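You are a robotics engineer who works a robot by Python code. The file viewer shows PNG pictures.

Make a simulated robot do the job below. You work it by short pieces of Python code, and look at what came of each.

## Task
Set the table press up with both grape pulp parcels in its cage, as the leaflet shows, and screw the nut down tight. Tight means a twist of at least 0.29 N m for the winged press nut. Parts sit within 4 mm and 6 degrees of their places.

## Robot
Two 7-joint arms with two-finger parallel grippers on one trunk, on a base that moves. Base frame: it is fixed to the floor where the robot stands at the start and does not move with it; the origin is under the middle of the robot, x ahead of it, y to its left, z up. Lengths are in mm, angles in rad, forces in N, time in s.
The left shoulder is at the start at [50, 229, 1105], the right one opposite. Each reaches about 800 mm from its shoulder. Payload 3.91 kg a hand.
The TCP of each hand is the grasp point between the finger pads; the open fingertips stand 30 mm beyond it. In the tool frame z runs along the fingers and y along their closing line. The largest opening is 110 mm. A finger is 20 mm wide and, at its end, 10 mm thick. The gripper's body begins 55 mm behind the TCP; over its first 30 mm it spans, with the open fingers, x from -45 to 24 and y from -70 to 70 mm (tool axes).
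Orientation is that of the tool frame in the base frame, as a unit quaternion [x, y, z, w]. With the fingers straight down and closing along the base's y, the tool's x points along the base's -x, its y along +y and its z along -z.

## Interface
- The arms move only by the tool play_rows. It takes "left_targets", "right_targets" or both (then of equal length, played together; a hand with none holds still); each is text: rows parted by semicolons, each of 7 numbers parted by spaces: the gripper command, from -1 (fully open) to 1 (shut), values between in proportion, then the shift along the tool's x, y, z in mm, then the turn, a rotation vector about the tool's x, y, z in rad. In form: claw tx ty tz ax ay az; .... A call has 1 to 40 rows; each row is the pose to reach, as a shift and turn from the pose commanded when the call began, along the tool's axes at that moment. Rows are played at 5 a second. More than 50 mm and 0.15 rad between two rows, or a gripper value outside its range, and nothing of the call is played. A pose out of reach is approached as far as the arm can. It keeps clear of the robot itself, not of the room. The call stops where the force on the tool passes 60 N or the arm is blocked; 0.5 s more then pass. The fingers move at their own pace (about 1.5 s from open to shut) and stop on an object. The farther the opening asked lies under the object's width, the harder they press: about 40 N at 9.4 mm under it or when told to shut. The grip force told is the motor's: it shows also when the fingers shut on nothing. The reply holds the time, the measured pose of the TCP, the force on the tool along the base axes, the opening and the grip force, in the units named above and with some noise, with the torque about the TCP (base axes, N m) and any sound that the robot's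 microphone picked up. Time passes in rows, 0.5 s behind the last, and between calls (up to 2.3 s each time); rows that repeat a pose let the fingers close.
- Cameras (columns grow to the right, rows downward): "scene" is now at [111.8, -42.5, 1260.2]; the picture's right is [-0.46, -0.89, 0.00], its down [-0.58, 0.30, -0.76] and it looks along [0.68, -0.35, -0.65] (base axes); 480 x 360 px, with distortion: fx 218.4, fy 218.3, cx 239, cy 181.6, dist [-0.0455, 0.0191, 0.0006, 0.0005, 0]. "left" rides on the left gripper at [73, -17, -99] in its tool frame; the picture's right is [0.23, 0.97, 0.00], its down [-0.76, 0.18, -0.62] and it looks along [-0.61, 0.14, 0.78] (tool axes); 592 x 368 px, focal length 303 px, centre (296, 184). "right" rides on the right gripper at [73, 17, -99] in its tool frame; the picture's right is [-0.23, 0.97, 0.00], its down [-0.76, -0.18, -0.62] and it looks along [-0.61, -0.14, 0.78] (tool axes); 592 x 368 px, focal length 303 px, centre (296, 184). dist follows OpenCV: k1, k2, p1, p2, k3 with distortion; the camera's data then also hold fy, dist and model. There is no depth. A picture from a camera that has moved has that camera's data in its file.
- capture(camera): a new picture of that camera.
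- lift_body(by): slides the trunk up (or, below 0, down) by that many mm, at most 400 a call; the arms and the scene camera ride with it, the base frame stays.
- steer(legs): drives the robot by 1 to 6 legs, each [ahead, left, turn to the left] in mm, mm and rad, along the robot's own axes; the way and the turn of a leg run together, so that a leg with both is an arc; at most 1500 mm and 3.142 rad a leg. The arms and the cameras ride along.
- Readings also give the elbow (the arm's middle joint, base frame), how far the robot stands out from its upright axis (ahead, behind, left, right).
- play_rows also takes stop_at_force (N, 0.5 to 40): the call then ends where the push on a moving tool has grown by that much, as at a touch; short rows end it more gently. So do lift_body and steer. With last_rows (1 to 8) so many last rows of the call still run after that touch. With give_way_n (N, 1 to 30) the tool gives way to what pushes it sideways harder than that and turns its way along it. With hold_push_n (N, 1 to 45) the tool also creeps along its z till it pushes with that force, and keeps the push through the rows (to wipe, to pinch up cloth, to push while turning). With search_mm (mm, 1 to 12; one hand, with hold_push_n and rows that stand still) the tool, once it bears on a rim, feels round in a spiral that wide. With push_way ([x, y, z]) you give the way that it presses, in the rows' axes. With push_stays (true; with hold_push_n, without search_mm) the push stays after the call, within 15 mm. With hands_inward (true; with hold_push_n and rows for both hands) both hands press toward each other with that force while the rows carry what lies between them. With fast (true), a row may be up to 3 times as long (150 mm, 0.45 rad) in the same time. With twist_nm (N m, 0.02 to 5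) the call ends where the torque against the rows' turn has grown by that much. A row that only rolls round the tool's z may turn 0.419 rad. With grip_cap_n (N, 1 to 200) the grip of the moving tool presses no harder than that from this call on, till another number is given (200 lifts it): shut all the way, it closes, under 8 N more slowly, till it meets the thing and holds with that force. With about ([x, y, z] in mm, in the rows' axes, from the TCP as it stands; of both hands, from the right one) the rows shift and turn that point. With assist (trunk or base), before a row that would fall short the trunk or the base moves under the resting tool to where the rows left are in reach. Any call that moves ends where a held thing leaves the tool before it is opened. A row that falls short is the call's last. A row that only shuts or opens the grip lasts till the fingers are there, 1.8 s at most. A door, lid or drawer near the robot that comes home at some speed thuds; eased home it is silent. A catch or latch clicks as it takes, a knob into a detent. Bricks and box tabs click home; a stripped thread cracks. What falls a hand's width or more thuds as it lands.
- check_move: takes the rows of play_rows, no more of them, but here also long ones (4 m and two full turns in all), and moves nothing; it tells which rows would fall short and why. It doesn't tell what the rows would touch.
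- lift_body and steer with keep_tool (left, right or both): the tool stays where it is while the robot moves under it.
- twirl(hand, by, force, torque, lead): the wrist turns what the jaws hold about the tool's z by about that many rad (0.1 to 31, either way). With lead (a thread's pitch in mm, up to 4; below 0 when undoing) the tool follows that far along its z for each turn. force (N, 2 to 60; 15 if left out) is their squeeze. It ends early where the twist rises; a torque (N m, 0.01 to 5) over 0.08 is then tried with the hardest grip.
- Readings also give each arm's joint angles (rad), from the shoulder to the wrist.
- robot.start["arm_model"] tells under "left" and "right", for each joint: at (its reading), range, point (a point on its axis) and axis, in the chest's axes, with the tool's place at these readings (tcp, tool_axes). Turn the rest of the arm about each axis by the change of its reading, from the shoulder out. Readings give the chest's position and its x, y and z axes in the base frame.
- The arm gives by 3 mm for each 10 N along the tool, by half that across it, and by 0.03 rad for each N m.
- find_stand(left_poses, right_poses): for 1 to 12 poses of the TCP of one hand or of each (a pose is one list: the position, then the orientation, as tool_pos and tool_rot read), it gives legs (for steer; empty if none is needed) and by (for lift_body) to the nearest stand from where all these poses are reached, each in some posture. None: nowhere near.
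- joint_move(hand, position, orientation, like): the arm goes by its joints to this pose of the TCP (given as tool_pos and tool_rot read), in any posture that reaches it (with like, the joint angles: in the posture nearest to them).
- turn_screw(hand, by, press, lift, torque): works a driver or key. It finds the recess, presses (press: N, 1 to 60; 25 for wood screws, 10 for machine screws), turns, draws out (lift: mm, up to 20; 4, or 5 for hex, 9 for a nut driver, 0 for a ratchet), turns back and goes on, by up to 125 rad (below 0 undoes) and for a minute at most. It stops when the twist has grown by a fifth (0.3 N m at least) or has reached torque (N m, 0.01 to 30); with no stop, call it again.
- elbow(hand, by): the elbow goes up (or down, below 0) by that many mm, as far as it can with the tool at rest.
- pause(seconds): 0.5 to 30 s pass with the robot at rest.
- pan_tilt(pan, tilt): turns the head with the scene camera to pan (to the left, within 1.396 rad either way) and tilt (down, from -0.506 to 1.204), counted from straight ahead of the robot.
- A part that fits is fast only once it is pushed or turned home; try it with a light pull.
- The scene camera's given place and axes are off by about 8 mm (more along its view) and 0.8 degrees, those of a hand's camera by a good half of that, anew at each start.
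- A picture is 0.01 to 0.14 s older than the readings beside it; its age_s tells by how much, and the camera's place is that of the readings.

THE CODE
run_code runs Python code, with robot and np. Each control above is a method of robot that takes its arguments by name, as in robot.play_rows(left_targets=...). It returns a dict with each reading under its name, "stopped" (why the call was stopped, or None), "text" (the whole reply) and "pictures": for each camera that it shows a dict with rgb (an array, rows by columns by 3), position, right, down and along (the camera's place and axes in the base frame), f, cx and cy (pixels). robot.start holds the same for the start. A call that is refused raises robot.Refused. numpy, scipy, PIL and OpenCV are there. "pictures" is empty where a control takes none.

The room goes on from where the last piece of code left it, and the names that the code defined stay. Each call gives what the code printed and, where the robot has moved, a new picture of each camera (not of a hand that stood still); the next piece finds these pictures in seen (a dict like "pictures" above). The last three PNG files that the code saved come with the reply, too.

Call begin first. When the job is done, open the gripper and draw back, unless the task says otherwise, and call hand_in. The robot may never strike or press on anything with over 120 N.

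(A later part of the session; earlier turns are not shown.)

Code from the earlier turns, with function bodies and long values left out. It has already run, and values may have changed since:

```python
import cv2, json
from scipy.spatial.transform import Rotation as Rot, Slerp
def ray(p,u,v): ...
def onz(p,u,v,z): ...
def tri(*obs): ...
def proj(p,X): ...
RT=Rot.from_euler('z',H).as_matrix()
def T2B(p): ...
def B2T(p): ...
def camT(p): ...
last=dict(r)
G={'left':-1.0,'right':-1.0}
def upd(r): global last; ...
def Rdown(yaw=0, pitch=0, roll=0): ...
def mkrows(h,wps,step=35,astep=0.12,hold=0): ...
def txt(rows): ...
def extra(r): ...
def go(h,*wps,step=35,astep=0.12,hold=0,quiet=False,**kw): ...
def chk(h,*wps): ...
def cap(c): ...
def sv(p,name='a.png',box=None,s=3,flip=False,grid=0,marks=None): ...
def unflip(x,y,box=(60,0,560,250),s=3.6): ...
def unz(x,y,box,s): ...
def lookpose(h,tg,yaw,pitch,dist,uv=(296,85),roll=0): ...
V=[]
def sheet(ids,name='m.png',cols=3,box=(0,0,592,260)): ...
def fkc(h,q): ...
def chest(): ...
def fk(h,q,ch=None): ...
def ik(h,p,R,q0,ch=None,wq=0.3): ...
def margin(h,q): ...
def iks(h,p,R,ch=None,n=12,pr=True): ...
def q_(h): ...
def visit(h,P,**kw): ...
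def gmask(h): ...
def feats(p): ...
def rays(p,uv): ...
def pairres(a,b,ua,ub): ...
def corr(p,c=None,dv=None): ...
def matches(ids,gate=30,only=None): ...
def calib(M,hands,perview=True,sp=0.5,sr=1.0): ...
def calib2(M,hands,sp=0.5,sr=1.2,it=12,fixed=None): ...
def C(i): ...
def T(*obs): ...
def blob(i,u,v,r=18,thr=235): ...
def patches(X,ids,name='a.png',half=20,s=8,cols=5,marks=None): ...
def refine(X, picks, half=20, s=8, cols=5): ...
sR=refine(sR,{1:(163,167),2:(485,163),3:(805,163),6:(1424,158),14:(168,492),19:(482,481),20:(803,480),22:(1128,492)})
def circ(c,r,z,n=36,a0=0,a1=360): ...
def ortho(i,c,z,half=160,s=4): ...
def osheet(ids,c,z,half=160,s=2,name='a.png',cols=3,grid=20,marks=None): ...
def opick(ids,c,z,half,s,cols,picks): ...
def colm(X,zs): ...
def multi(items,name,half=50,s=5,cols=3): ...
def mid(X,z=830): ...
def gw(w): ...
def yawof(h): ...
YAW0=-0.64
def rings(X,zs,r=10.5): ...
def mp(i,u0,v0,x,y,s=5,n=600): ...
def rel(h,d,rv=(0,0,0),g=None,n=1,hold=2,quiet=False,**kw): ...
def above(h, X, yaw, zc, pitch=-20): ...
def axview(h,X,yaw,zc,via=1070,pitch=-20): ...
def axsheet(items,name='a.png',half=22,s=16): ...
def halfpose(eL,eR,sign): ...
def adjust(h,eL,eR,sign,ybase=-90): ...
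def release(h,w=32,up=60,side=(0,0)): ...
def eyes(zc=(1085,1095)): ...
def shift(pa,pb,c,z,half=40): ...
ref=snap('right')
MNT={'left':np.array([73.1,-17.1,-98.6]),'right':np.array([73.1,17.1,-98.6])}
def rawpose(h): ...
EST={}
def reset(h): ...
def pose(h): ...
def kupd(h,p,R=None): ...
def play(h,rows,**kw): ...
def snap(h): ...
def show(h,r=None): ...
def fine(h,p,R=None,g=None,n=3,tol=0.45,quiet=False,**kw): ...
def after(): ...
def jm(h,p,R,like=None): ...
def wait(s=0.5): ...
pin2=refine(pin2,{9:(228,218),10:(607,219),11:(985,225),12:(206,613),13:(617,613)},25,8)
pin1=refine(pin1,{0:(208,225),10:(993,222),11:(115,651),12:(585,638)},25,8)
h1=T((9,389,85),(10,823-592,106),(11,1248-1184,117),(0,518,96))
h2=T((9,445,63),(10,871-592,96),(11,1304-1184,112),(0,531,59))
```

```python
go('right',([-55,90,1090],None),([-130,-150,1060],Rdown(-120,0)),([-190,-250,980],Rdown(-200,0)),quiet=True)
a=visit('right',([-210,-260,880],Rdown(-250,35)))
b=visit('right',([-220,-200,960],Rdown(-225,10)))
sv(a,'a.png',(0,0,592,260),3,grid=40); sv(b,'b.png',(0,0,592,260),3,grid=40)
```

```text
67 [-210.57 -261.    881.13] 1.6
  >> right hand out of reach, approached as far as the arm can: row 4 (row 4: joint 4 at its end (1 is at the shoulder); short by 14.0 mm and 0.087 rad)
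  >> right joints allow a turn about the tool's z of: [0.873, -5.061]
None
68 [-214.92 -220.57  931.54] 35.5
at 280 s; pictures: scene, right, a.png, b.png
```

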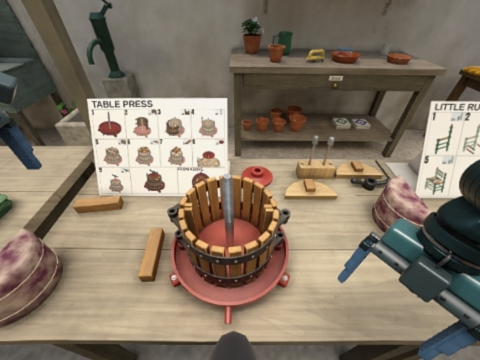

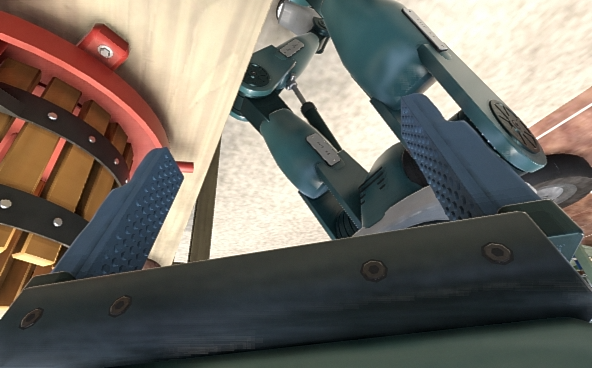

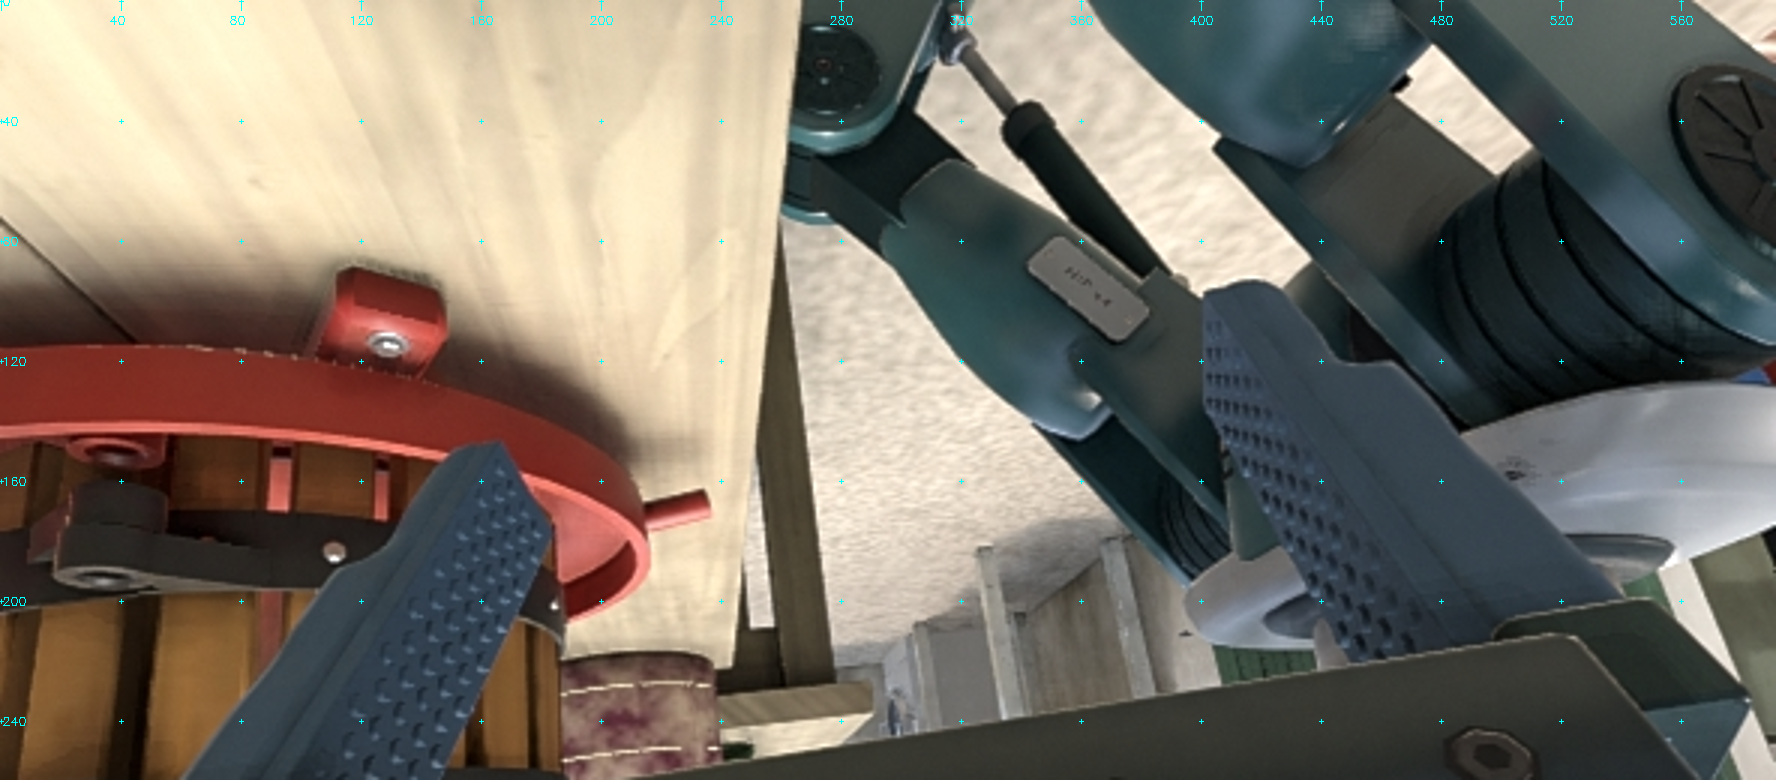

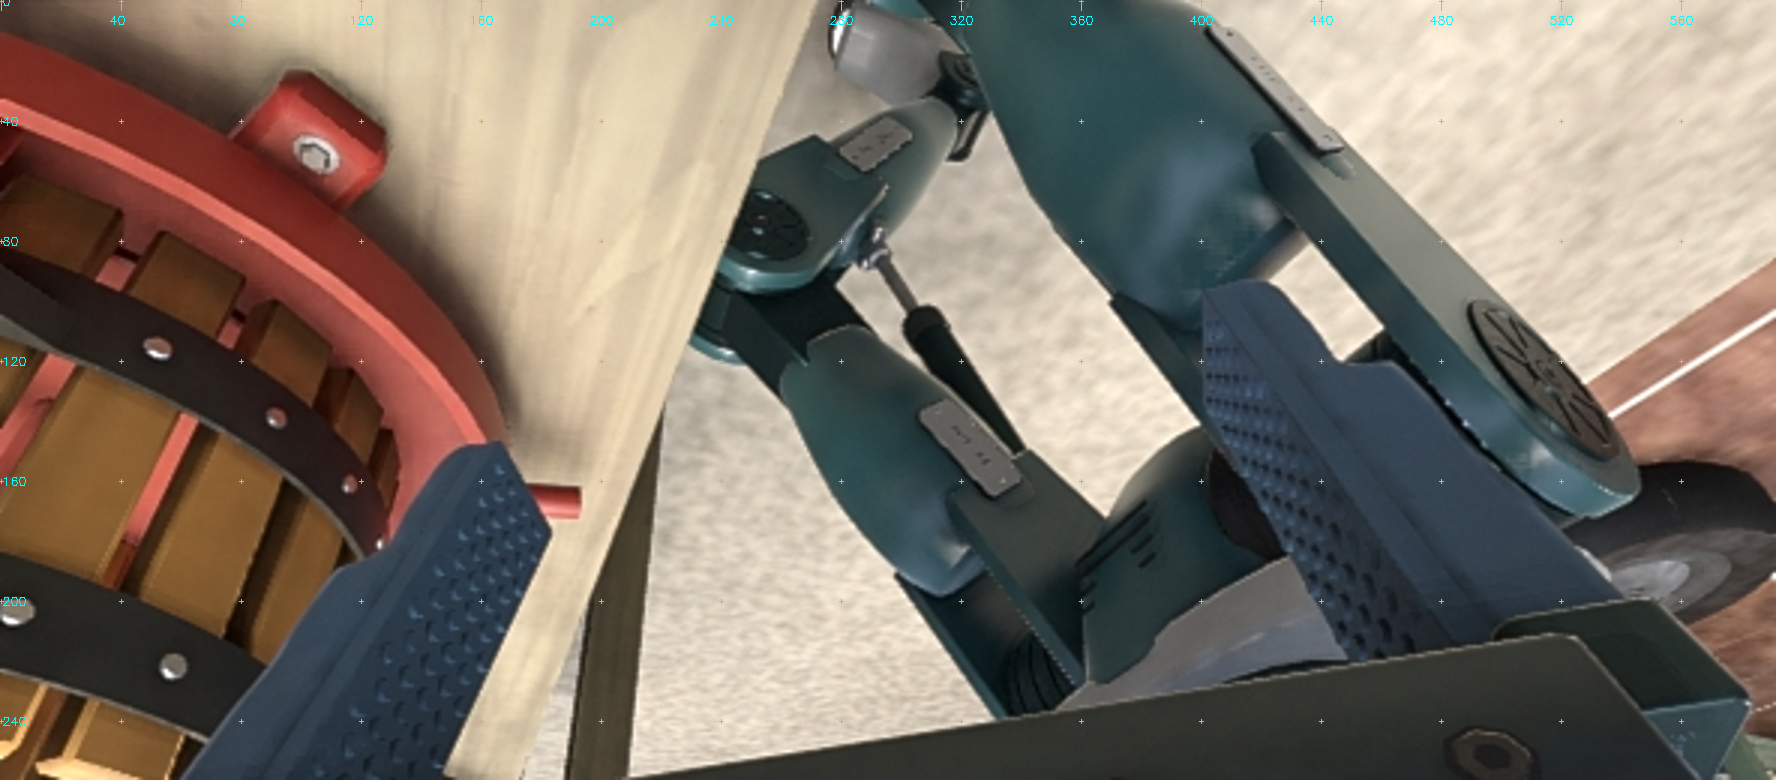

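```python
i,j=a['id'],b['id']
print('knee L');T((i,274,22),(j,253,74))
print('thigh plate');T((i,362,96),(j,323,149))
print('thigh L top');T((i,345,142),(j,298,191))
print('thigh R top');T((i,404,49),(j,370,99))
print('edge',onz(C(i),260,60,739.5),onz(C(i),246,220,739.5),onz(C(j),222,130,739.5))
for uv in [(360,228),(360,190)]: 
    o,d=ray(C(j),*uv); print('pelvis',o+d*(-5-o[1])/d[1])
o,d=ray(C(i),395,200); print('plate',o+d*(60-o[1])/d[1])
print(B2T(last['chest position']))
```

```text
knee L
[-296.76   88.7   435.02] [0.4 0.4]
thigh plate
[-434.34   67.1   622.59] [0.05 0.05]
thigh L top
[-419.66  153.82  671.13] [1.98 1.98]
thigh R top
[-413.64  -98.97  667.52] [0.36 0.36]
edge [-223.17 -162.28  739.5 ] [-222.92  500.11  739.5 ] [-221.12  -37.75  739.5 ]
pelvis [-427.28   -5.    825.03]
pelvis [-441.54   -5.    759.28]
plate [-445.24   60.    822.23]
[-456.11   -5.56 1113.5 ]
at 280 s; pictures: none, as the robot has not moved
```

```python
for L in (24,28,32): print(L,(proj(C(12),pin1-[0,0,L])-[262,161]+.5)*8+[400,400])
go('right',([-120,-280,1000],Rdown(-180,0)),([60,-280,1040],Rdown(-90,0),gw(44)),quiet=True,astep=0.14)
go('left',([-100,330,1080],Rdown(90,0)),quiet=True)
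r=upd(robot.steer(legs=[[115,0,0]],stop_at_force=10)); extra(r); after()
print(B2T(last['chest position']),last['robot x, y, heading']); show('left'); show('right')
chk('right',([276,-260,960],Rdown(-90)),([276,-260,903],None),([276,-260,1000],None))
```

```text
24 [571.47 505.98]
28 [569.33 484.24]
32 [567.22 462.69]
  >> stops so far: 1
  >> stopped in leg 1: the robot was blocked (the scanner: something stands in the base's way); the commanded pose is now the measured one
[-388.62   -6.06 1116.2 ] [251.3, -327.2, -0.323]
left t 288.8 p [ -33.77  329.82 1078.3 ] raw [0. 0. 0.] z [    1.     2. -1000.] yaw 89.94 F [-0.22  0.66 -0.8 ] M [-0.   -0.02  0.  ] w 109.9 gf 0.0 stop stopped in leg 1: the robot was blocked (the scanner: something stands
right t 288.8 p [ 123.19 -280.49 1040.4 ] raw [0. 0. 0.] z [    1.     4. -1000.] yaw -90.63 F [ 0.16  0.79 -0.7 ] M [ 0.03 -0.02 -0.04] w 43.9 gf 0.1 stop stopped in leg 1: the robot was blocked (the scanner: something stands
right right hand would fall short: row 2, 3, 4 (row 2: the arm is stretched; short by 7.0 mm and 0.0 rad; no clear posture reaches the last pose from here; it does with the base 100.0 mm ahead and 0.0 to the left; it does with the tool turned by [0.227, -0.471, 0.0] rad about the base axes; with assist the robot looks for a place from which the rows are in reach)
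at 289 s; pictures: scene, right, left
```

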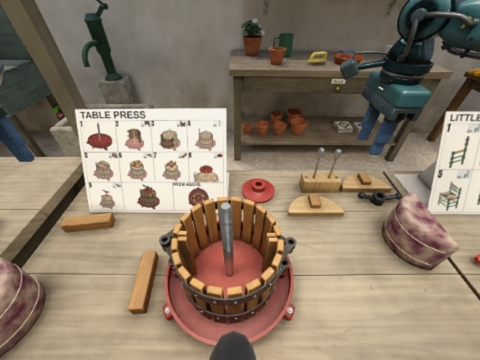

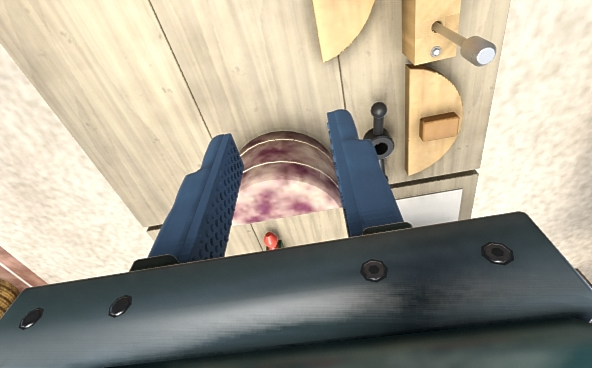

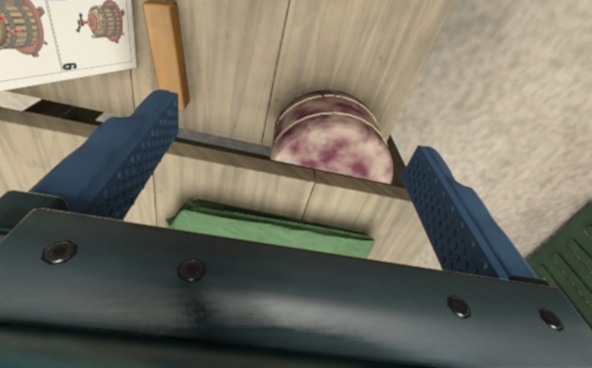

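```python
def tcp_at(pt,R,zt): return np.array(pt,float)-R[:,2]*zt   # TCP such that pt lies zt along the fingers
Rg=Rdown(-180,-10)
hp=np.array([277.8,-259.6,886.]); gp=tcp_at(hp,Rg,20)
chk('right',([200,-260,1000],Rdown(-180,-5)),(gp+[0,0,50],Rg),(gp,None),(gp+[0,0,90],None),([100,-150,1070],Rdown(-135,-10)),([-33,-111,1060],Rdown(-90,-10)),([-33,-111,935],Rdown(-90,-10)))
chk('right',([200,-260,1000],Rdown(0,5)),(gp+[0,0,50],Rdown(0,10)),(gp,None),(gp+[0,0,90],None),([100,-50,1170],Rdown(-45,10)),([-31,129,1170],Rdown(-90,10)),([-31,129,935],Rdown(-90,10)))
```

```text
right every row is in reach
right every row is in reach
at 289 s; pictures: scene
```

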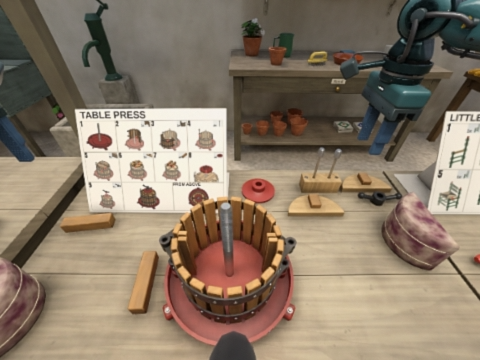

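```python
go('right',([200,-260,1000],Rdown(-180,-5),gw(40)),(gp+[0,0,50],Rg),quiet=True,astep=0.14)
fine('right',gp+[0,0,50],Rg)
p=snap('right'); c=corr(p)
sv(p,'a.png',(150,0,450,240),5,marks=proj(c,np.vstack([circ(pin2,5.5,pin2[2],12),circ(pin1,5.5,pin1[2],12),[h1,h2]])))
def locate(i,refs,zmax=800,pr=True):
    # shift of view i against old views, from matched features
    E=[]; bf=cv2.BFMatcher(); ka,da=feats(V[i]); MM=[]
    for j in refs:
        kb,db=feats(V[j]); m=[x for x,y in bf.knnMatch(da,db,k=2) if x.distance<0.75*y.distance]
        if len(m)<4: continue
        ua=ka[[x.queryIdx for x in m]];ub=kb[[x.trainIdx for x in m]]
        e,X,t=pairres(corr(V[i]),C(j),ua,ub); ok=(abs(e)<8)&(abs(X[:,2]-739.5)<10)
        for a_,b_ in zip(ua[ok],ub[ok]): E.append(onz(C(j),*b_,739.5)-onz(corr(V[i]),*a_,739.5))
    E=np.array(E); m=np.median(E,0) if len(E) else None
    if pr: print('locate',i,len(E),m,np.median(abs(E-m),0) if len(E) else '')
    return m
locate(p['id'],[0,9,10,11,12,13])
```

```text
right t 293.5 p [ 274.35 -259.36  955.51] raw [ 0.03  0.42 -0.31] z [ 175.   -1. -985.] yaw -179.98 F [-0.28 -0.09  0.7 ] M [-0.03 -0.02 -0.01] w 39.9 gf 0.0 stop 
locate 69 44 [-1.56 -0.58  0.  ] [0.11 0.31 0.  ]
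at 293 s; pictures: scene, right, a.png
```

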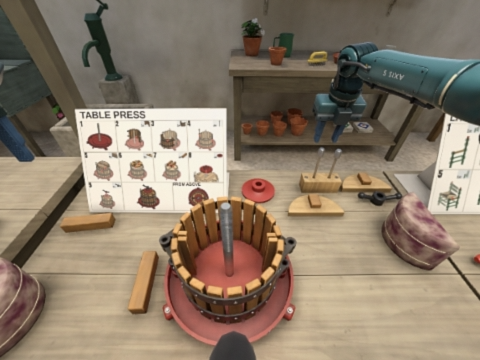

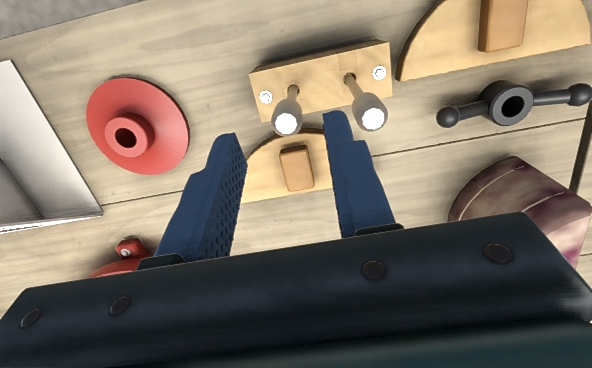

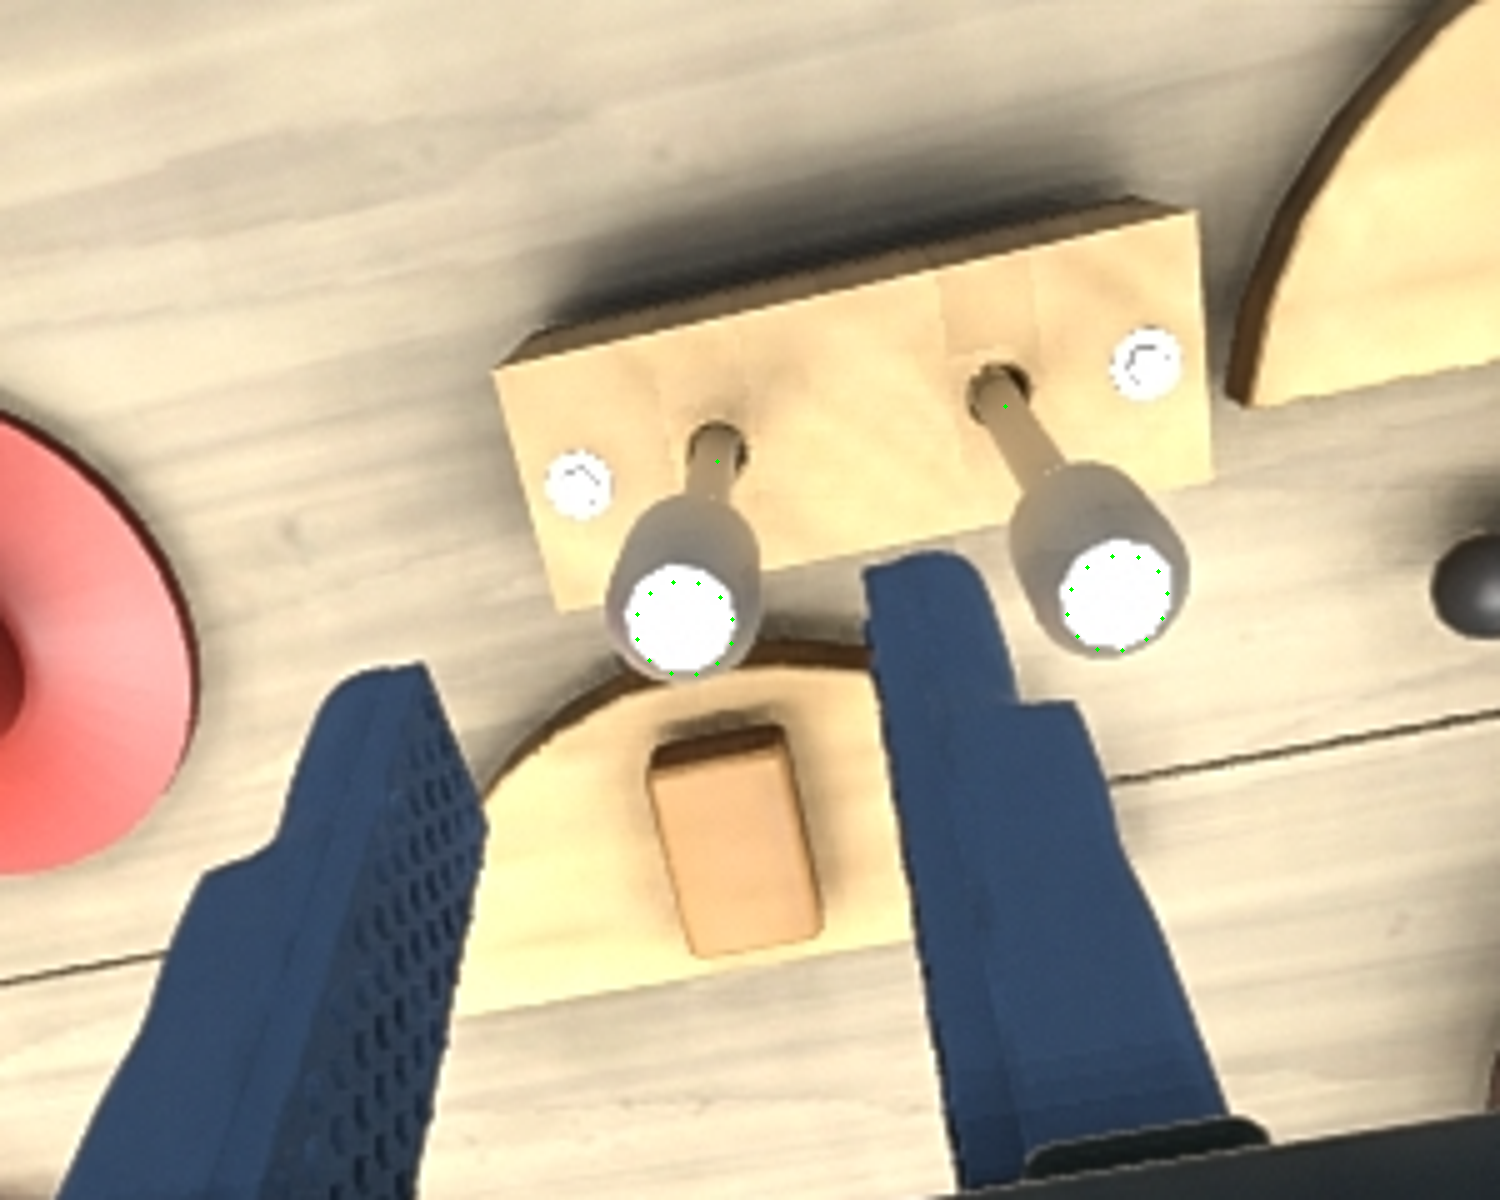

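```python
gp=gp+[0.6,0.3,0]
go('right',(gp,Rg),step=12,stop_at_force=6)
fine('right',gp,Rg)
rel('right',[0,0,0],g=gw(22),hold=1,quiet=True); rel('right',[0,0,0],g=1,hold=3)
gpin=pose('right'); p1=snap('right')
rel('right',[0,0,30],n=4,hold=1); rel('right',[0,0,60],n=4,hold=2)
p=snap('right'); sv(p,'a.png',(200,40,400,220),7,grid=20)
```

```text
right t 295.9 p [ 275.16 -259.88  905.21] raw [ 0.39 -0.98 -0.81] z [ 175.   -0. -985.] yaw -179.93 F [ 0.85  0.28 -0.2 ] M [0.01 0.   0.02] w 39.9 gf 0.0 stop 
  >> right joints allow a turn about the tool's z of: [2.618, -3.316]
  >> stops so far: 1
right t 296.4 p [ 274.91 -259.26  905.89] raw [-0.03  0.08  0.41] z [ 175.   -0. -985.] yaw -179.94 F [ 0.69 -0.51  0.5 ] M [ 0.01  0.01 -0.01] w 39.9 gf 0.0 stop 
right t 298.6 p [ 277.1  -260.46  908.1 ] raw [0. 0. 0.] z [ 174.   -4. -985.] yaw -179.93 F [ 0.25 -0.13  0.5 ] M [ 0.05 -0.03 -0.01] w 16.5 gf 40.2 stop 
right t 299.8 p [ 275.4  -260.52  937.01] raw [-1.18  0.79 -0.21] z [ 177.   -3. -984.] yaw -179.93 F [ 1.08  0.57 -0.6 ] M [ 0.06 -0.11 -0.05] w 16.5 gf 40.3 stop 
right t 301.1 p [ 274.94 -260.66  997.18] raw [-0.57 -0.17  0.22] z [ 175.   -4. -985.] yaw -179.93 F [-0.03 -0.22 -0.5 ] M [0. 0. 0.] w 16.5 gf 40.2 stop
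at 301 s; pictures: scene, right, a.png
```

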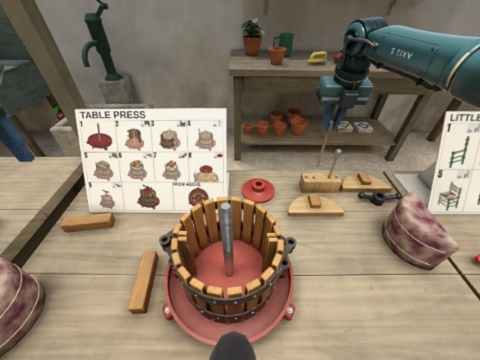

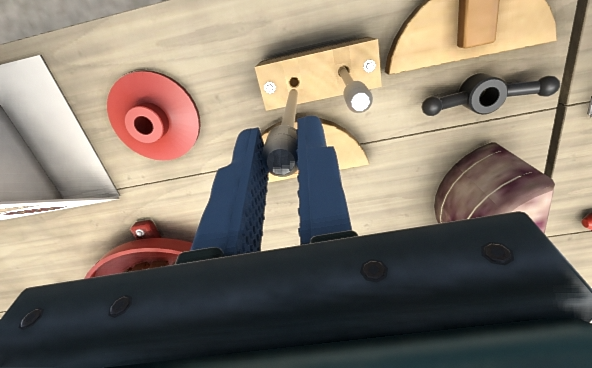

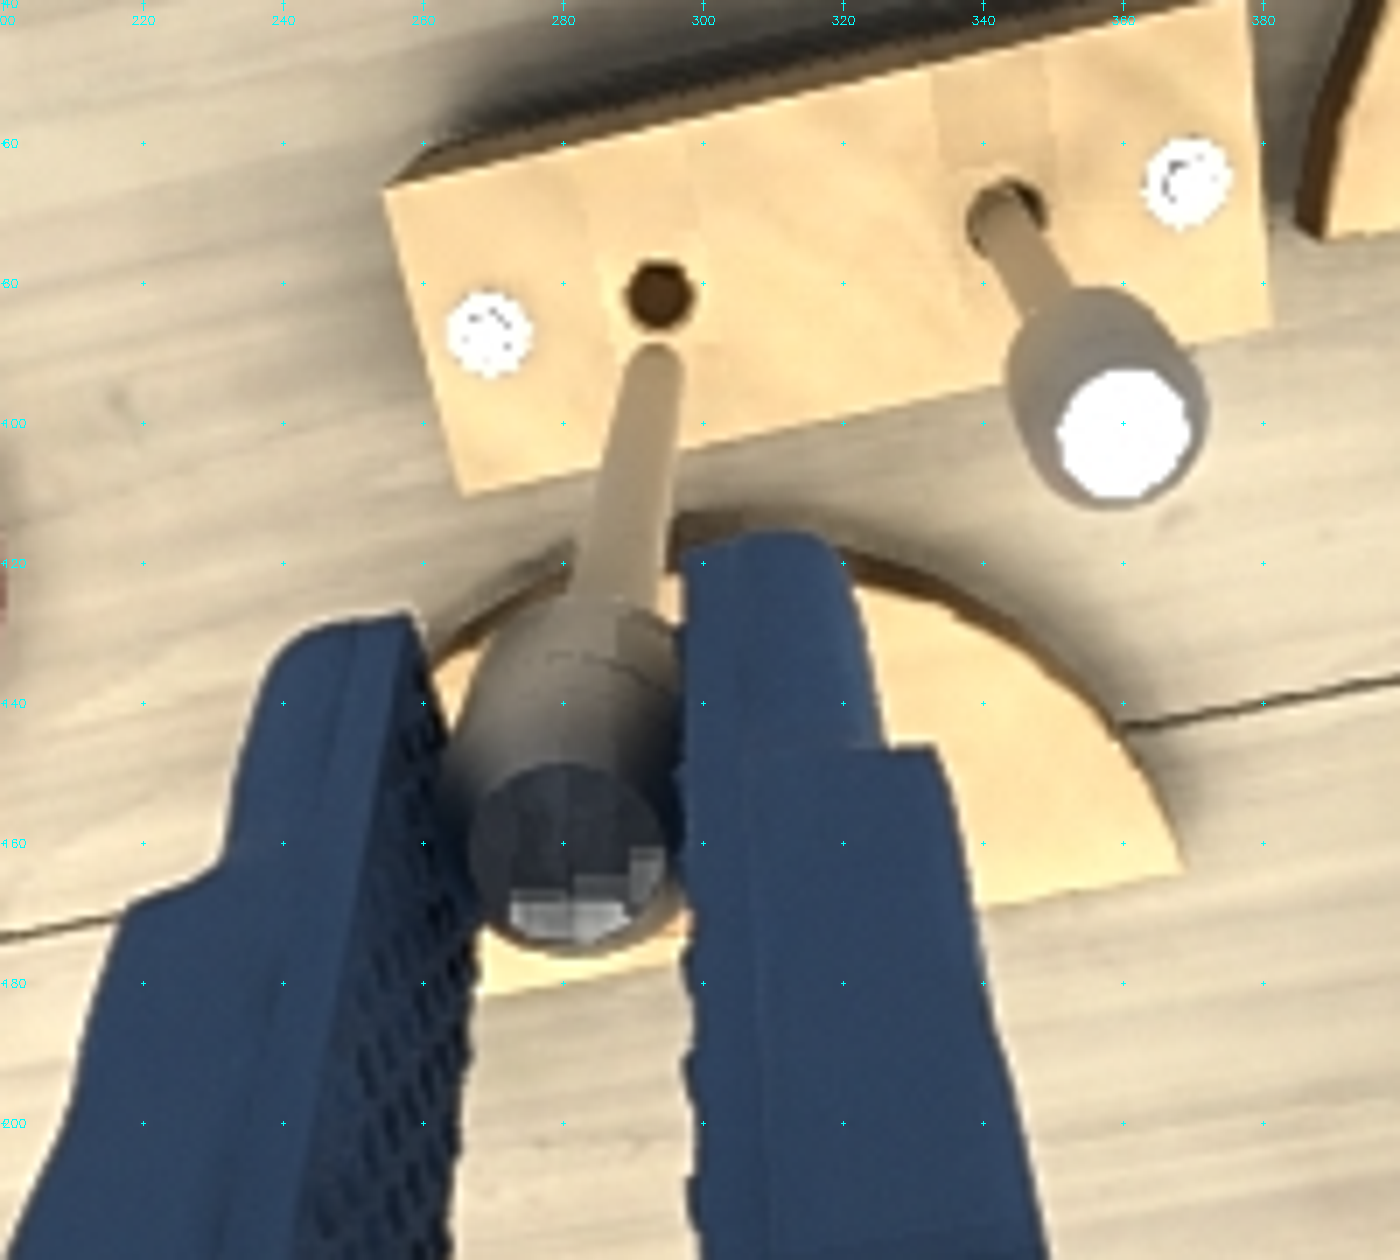

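```python
def toolcam(p):
    c=corr(p); q=dict(c); q['position']=p['tR'].T@(c['position']-p['tp'])
    for k in('right','down','along'): q[k]=p['tR'].T@c[k]
    return q
dzl=p['tp'][2]-906.5
hd=onz(corr(p),280.5,163,897.6+dzl); print('head',hd)
for zt in (740,745,750,755): print(zt,onz(corr(p),293.2,92.7,zt+dzl))
s=cap('scene'); sv(s,'a.png',(290,70,370,200),9,grid=10)
print(proj(s,hd),[proj(s,onz(corr(p),293.2,92.7,zt+dzl)) for zt in(735,745,755)],proj(s,pin1),proj(s,h2))
tp1=p
```

```text
head [ 276.71 -260.96  988.07]
740 [ 272.85 -260.13  830.47]
745 [ 273.84 -260.53  835.47]
750 [ 274.83 -260.93  840.47]
755 [ 275.82 -261.33  845.47]
[331.94 120.11] [array([317.67, 167.39]), array([318.52, 164.56]), array([319.37, 161.7 ])] [339.49 149.  ] [314.59 175.19]
at 301 s; pictures: a.png
```

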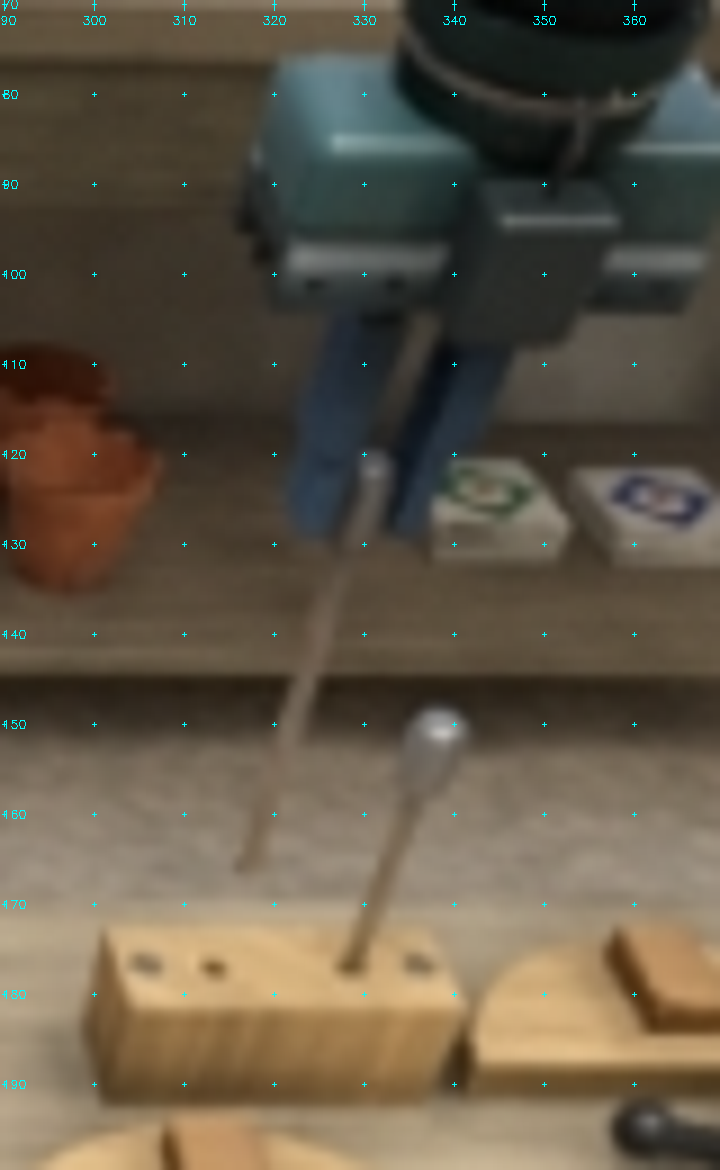

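```python
tipw=onz(corr(tp1),293.2,92.7,747+dzl)
tipT=tp1['tR'].T@(tipw-tp1['tp']); axT=tp1['tR'].T@(tipw-hd); axT/=np.linalg.norm(axT); print(tipT,axT)
def upright(R,axT):
    a=R@axT; v=np.cross(a,[0,0,-1.]); return Rot.from_rotvec(v/max(np.linalg.norm(v),1e-9)*np.arcsin(np.linalg.norm(v))).as_matrix()@R
Ri=upright(Rdown(-90+YAW0,-10),axT)
def tipto(X,R=None): 
    R=Ri if R is None else R
    return np.array(X,float)-R@tipT,R
aim=np.array([-33.6,-107.2])
go('right',([200,-230,1090],Rdown(-160,-10)),tipto([20,-150,935]),tipto([*aim,930]),quiet=True)
fine('right',*tipto([*aim,912]))
p=snap('right'); c=corr(p)
sv(p,'a.png',(250,50,340,140),12,marks=proj(c,np.vstack([circ(aim,10.5,902,16),circ(aim,3.5,912,8)])))
```

```text
[-28.17  -0.56 156.99] [-0.19 -0.01  0.98]
right t 306.7 p [ -33.61 -109.66 1070.89] raw [ 0.75 -0.36 -1.29] z [   8.  190. -982.] yaw -90.62 F [ 1.23  0.09 -0.5 ] M [0.03 0.01 0.02] w 16.5 gf 40.0 stop
at 307 s; pictures: scene, right, a.png
```

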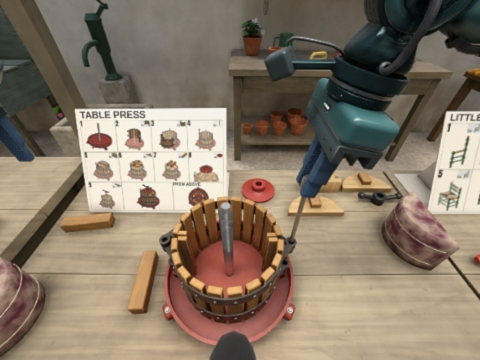

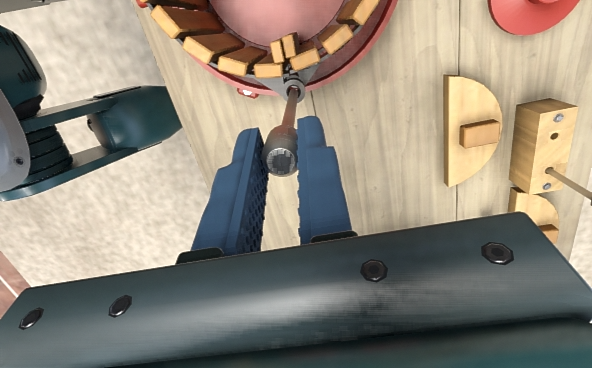

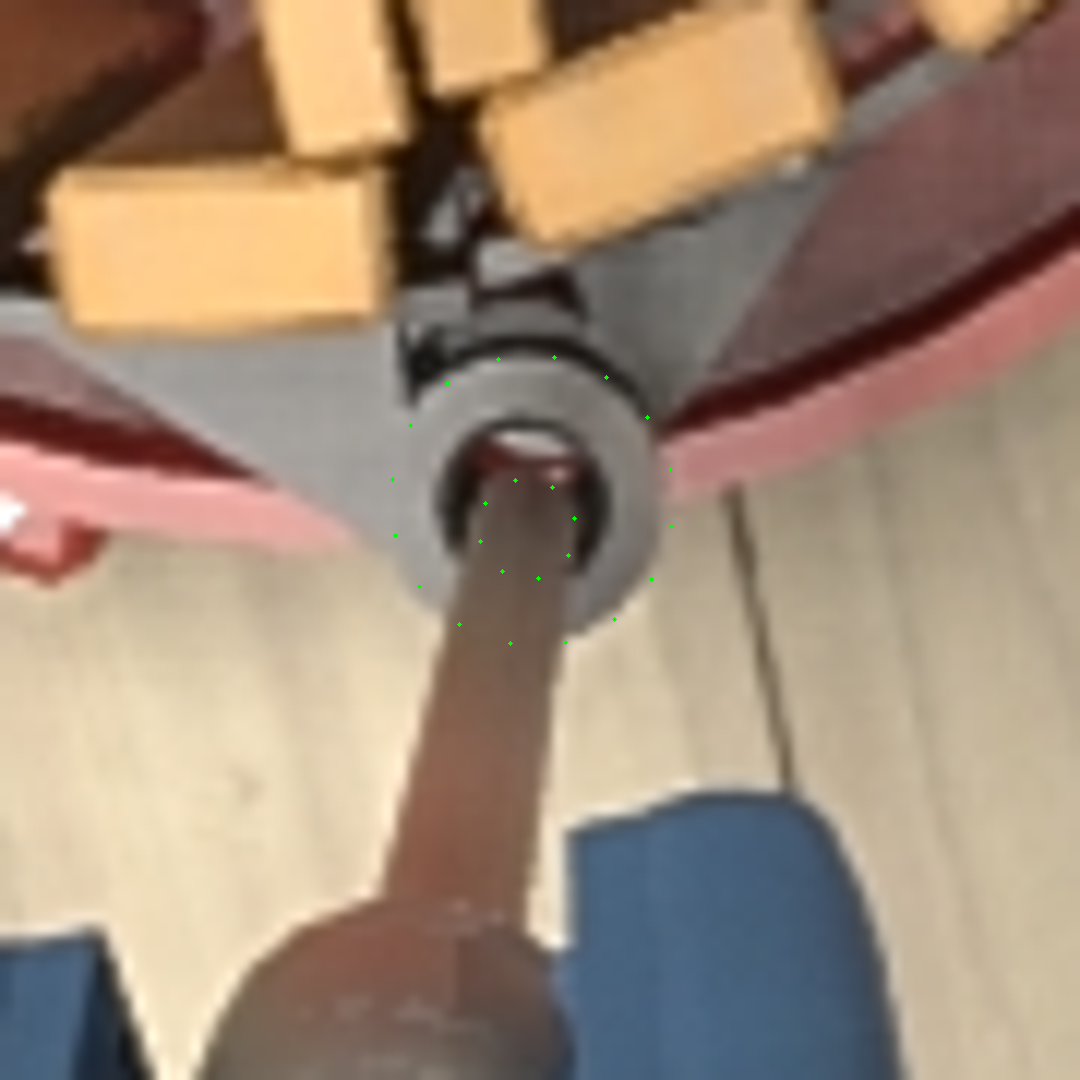

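```python
def tipnow(h='right'):
    p,R=pose(h); return p+R@tipT
rel('right',[-0.4,0.3,-40],n=10,hold=1,stop_at_force=7); print(tipnow())
if not last['stopped']:
    rel('right',[0,0,-45],n=9,hold=1,stop_at_force=7); print(tipnow())
if not last['stopped']:
    rel('right',[0,0,-35],n=10,hold=1,stop_at_force=7); print(tipnow())
```

```text
right t 309.1 p [ -33.97 -109.36 1030.66] raw [-0.16  0.29 -0.26] z [   9.  190. -982.] yaw -90.65 F [ 0.7   0.44 -0.5 ] M [ 0.07  0.02 -0.01] w 16.5 gf 40.0 stop 
[ -33.47 -107.17  871.18]
right t 311.4 p [ -34.63 -110.1   985.41] raw [-1.07 -1.18 -0.41] z [  10.  189. -982.] yaw -90.67 F [-0.13  0.06 -0.4 ] M [-0.05  0.    0.02] w 16.5 gf 39.9 stop 
[ -33.93 -108.    825.92]
right t 313.8 p [ -34.49 -110.28  950.56] raw [ 0.24 -0.3   0.24] z [  10.  189. -982.] yaw -90.67 F [ 0.44  0.57 -1.3 ] M [ 0.   -0.01  0.  ] w 16.5 gf 40.1 stop 
[ -33.73 -108.34  791.07]
at 314 s; pictures: scene, right
```

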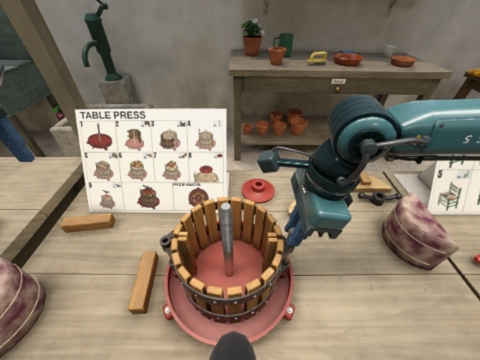

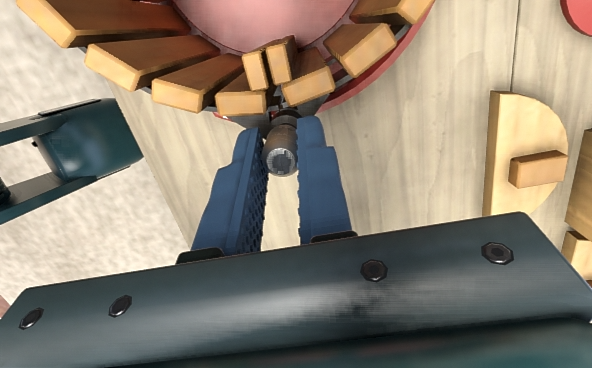

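```python
rel('right',[0.3,1.0,-22],n=11,hold=1,stop_at_force=7); print(tipnow()); extra(last)
```

```text
right t 316.0 p [ -34.53 -108.47  940.2 ] raw [0. 0. 0.] z [  11.  187. -982.] yaw -90.76 F [ 0.12 -1.01  0.7 ] M [0.   0.03 0.  ] w 16.5 gf 40.4 stop stopped in row 8 (right hand): the force on the tool changed by as muc
[ -33.7  -106.8   780.71]
  >> right joints allow a turn about the tool's z of: [3.142, -2.793]
  >> stops so far: 1
  >> stopped in row 8 (right hand): the force on the tool changed by as much as was asked; the commanded pose now lies on the row's line, as far along as the tool got
at 316 s; pictures: scene, right
```

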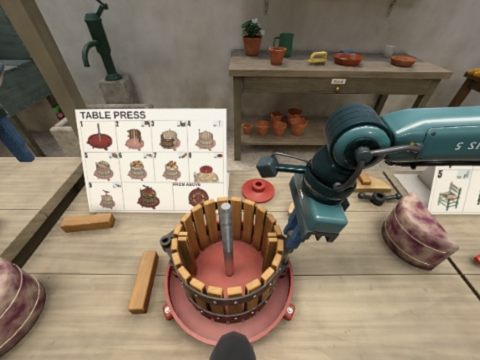

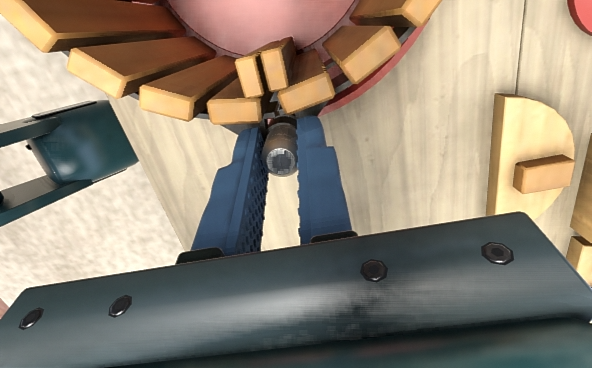

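```python
rel('right',[0,0,0],g=gw(32),hold=3)
p,R=pose('right'); rel('right',-R[:,2]*60,n=4,hold=0,quiet=True)
go('right',([-30,-200,1030],Rdown(-150,0),-1),([-20,-230,1000],Rdown(-230,10)),quiet=True,astep=0.14)
Pv=lookpose('right',[-33,-107,850],-245,35,250); print(Pv[0]); chk('right',Pv)
p=visit('right',Pv); sv(p,'a.png',(200,0,400,240),6,marks=proj(corr(p),colm(sR,[786,902,928])))
```

```text
right t 317.1 p [ -34.53 -108.47  940.2 ] raw [0. 0. 0.] z [  11.  187. -982.] yaw -90.76 F [-0.03  0.41  0.8 ] M [ 0.   -0.01  0.01] w 32.0 gf 0.3 stop 
[   1.2  -187.55  953.83]
right every row is in reach
73 [   1.08 -188.08  953.94] 0.6
at 324 s; pictures: scene, right, a.png
```

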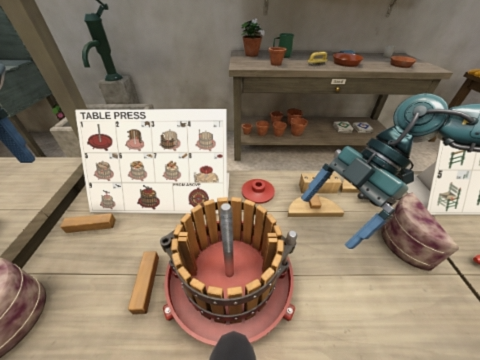

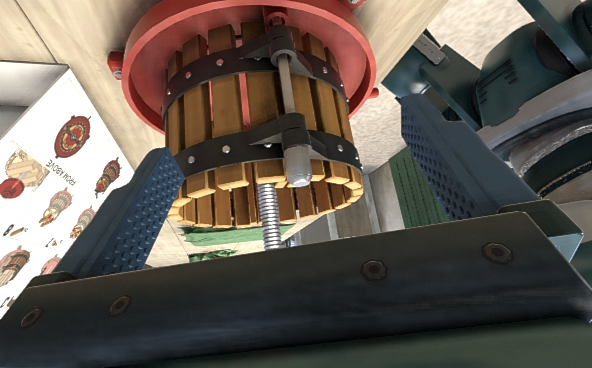

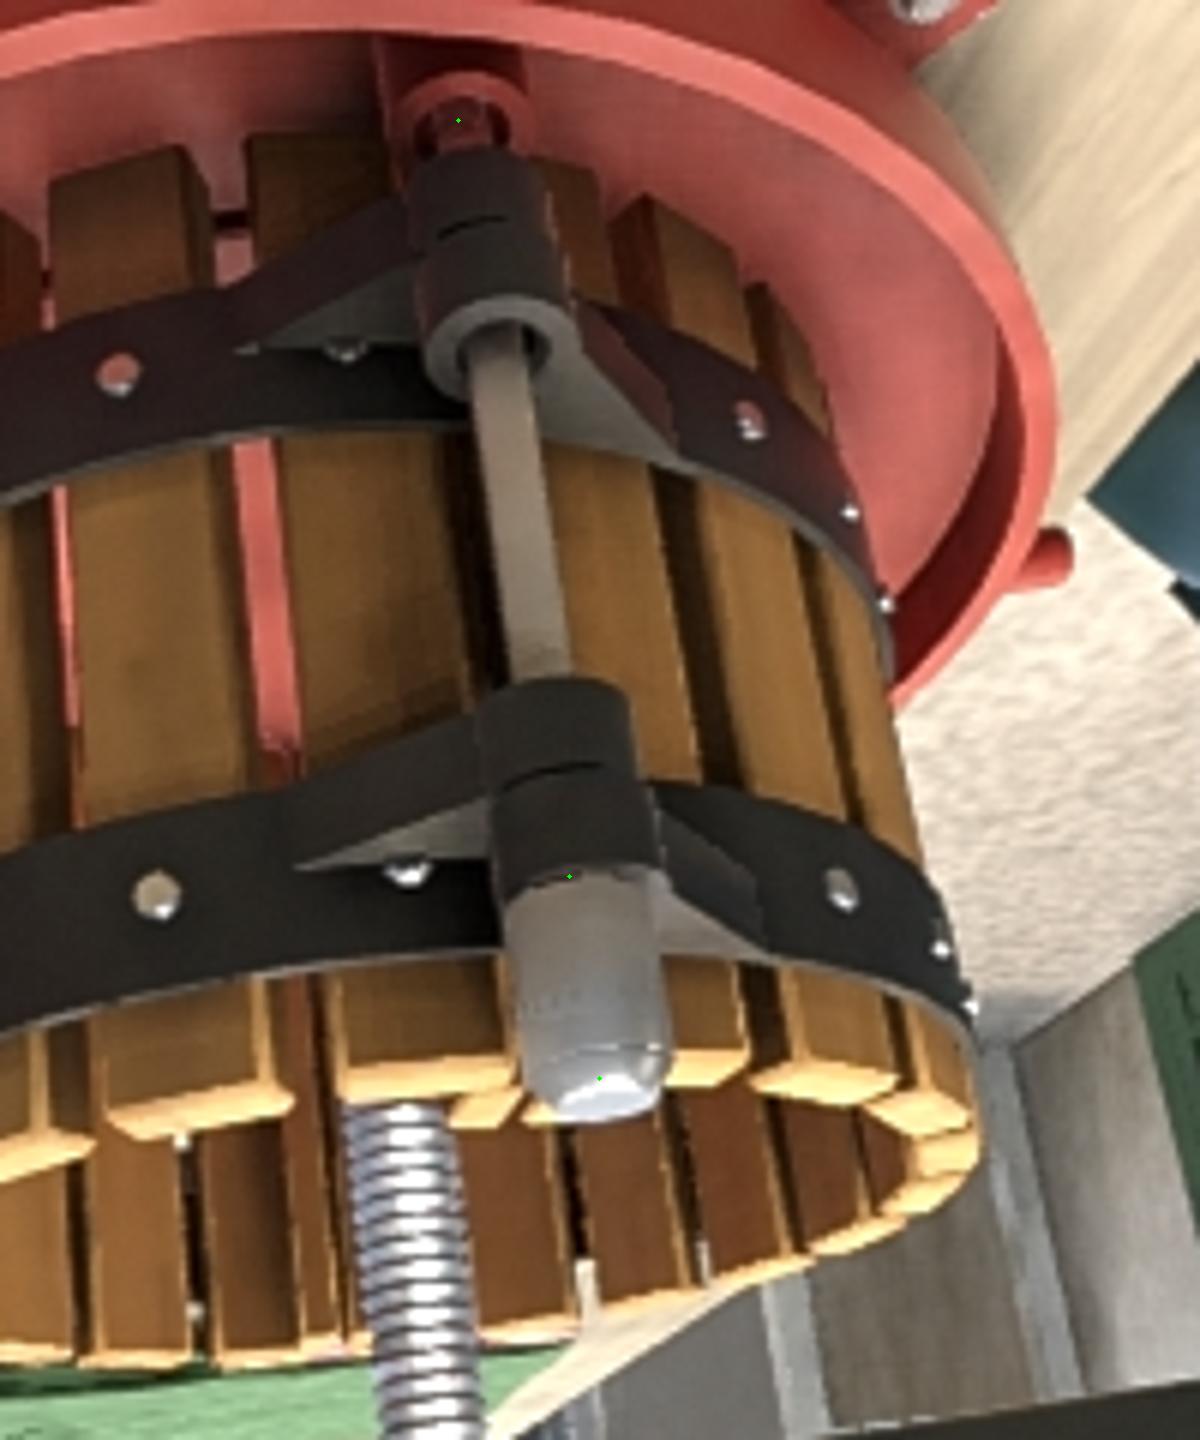

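```python
Rg=Rdown(0,10)
hp=np.array([271.6,-308.3,886.]); gp=tcp_at(hp,Rg,20)
go('right',([20,-250,1030],Rdown(-200,0)),([120,-290,1030],Rdown(-90,0),gw(40)),quiet=True,astep=0.14)
go('right',([200,-308,1000],Rdown(0,5)),(gp+[0,0,50],Rg),quiet=True,astep=0.14)
fine('right',gp+[0,0,50],Rg)
p=snap('right'); c=corr(p)
sv(p,'a.png',(200,40,400,220),6,marks=proj(c,np.vstack([circ(pin1,5.5,pin1[2],12),[h1,h2]])))
```

```text
right t 333.1 p [ 267.87 -308.39  955.59] raw [-0.44 -0.15 -0.19] z [ 174.   -0. -985.] yaw -0.06 F [-0.16 -0.47  0.3 ] M [-0.04 -0.    0.02] w 40.4 gf 0.1 stop
at 333 s; pictures: scene, right, a.png
```

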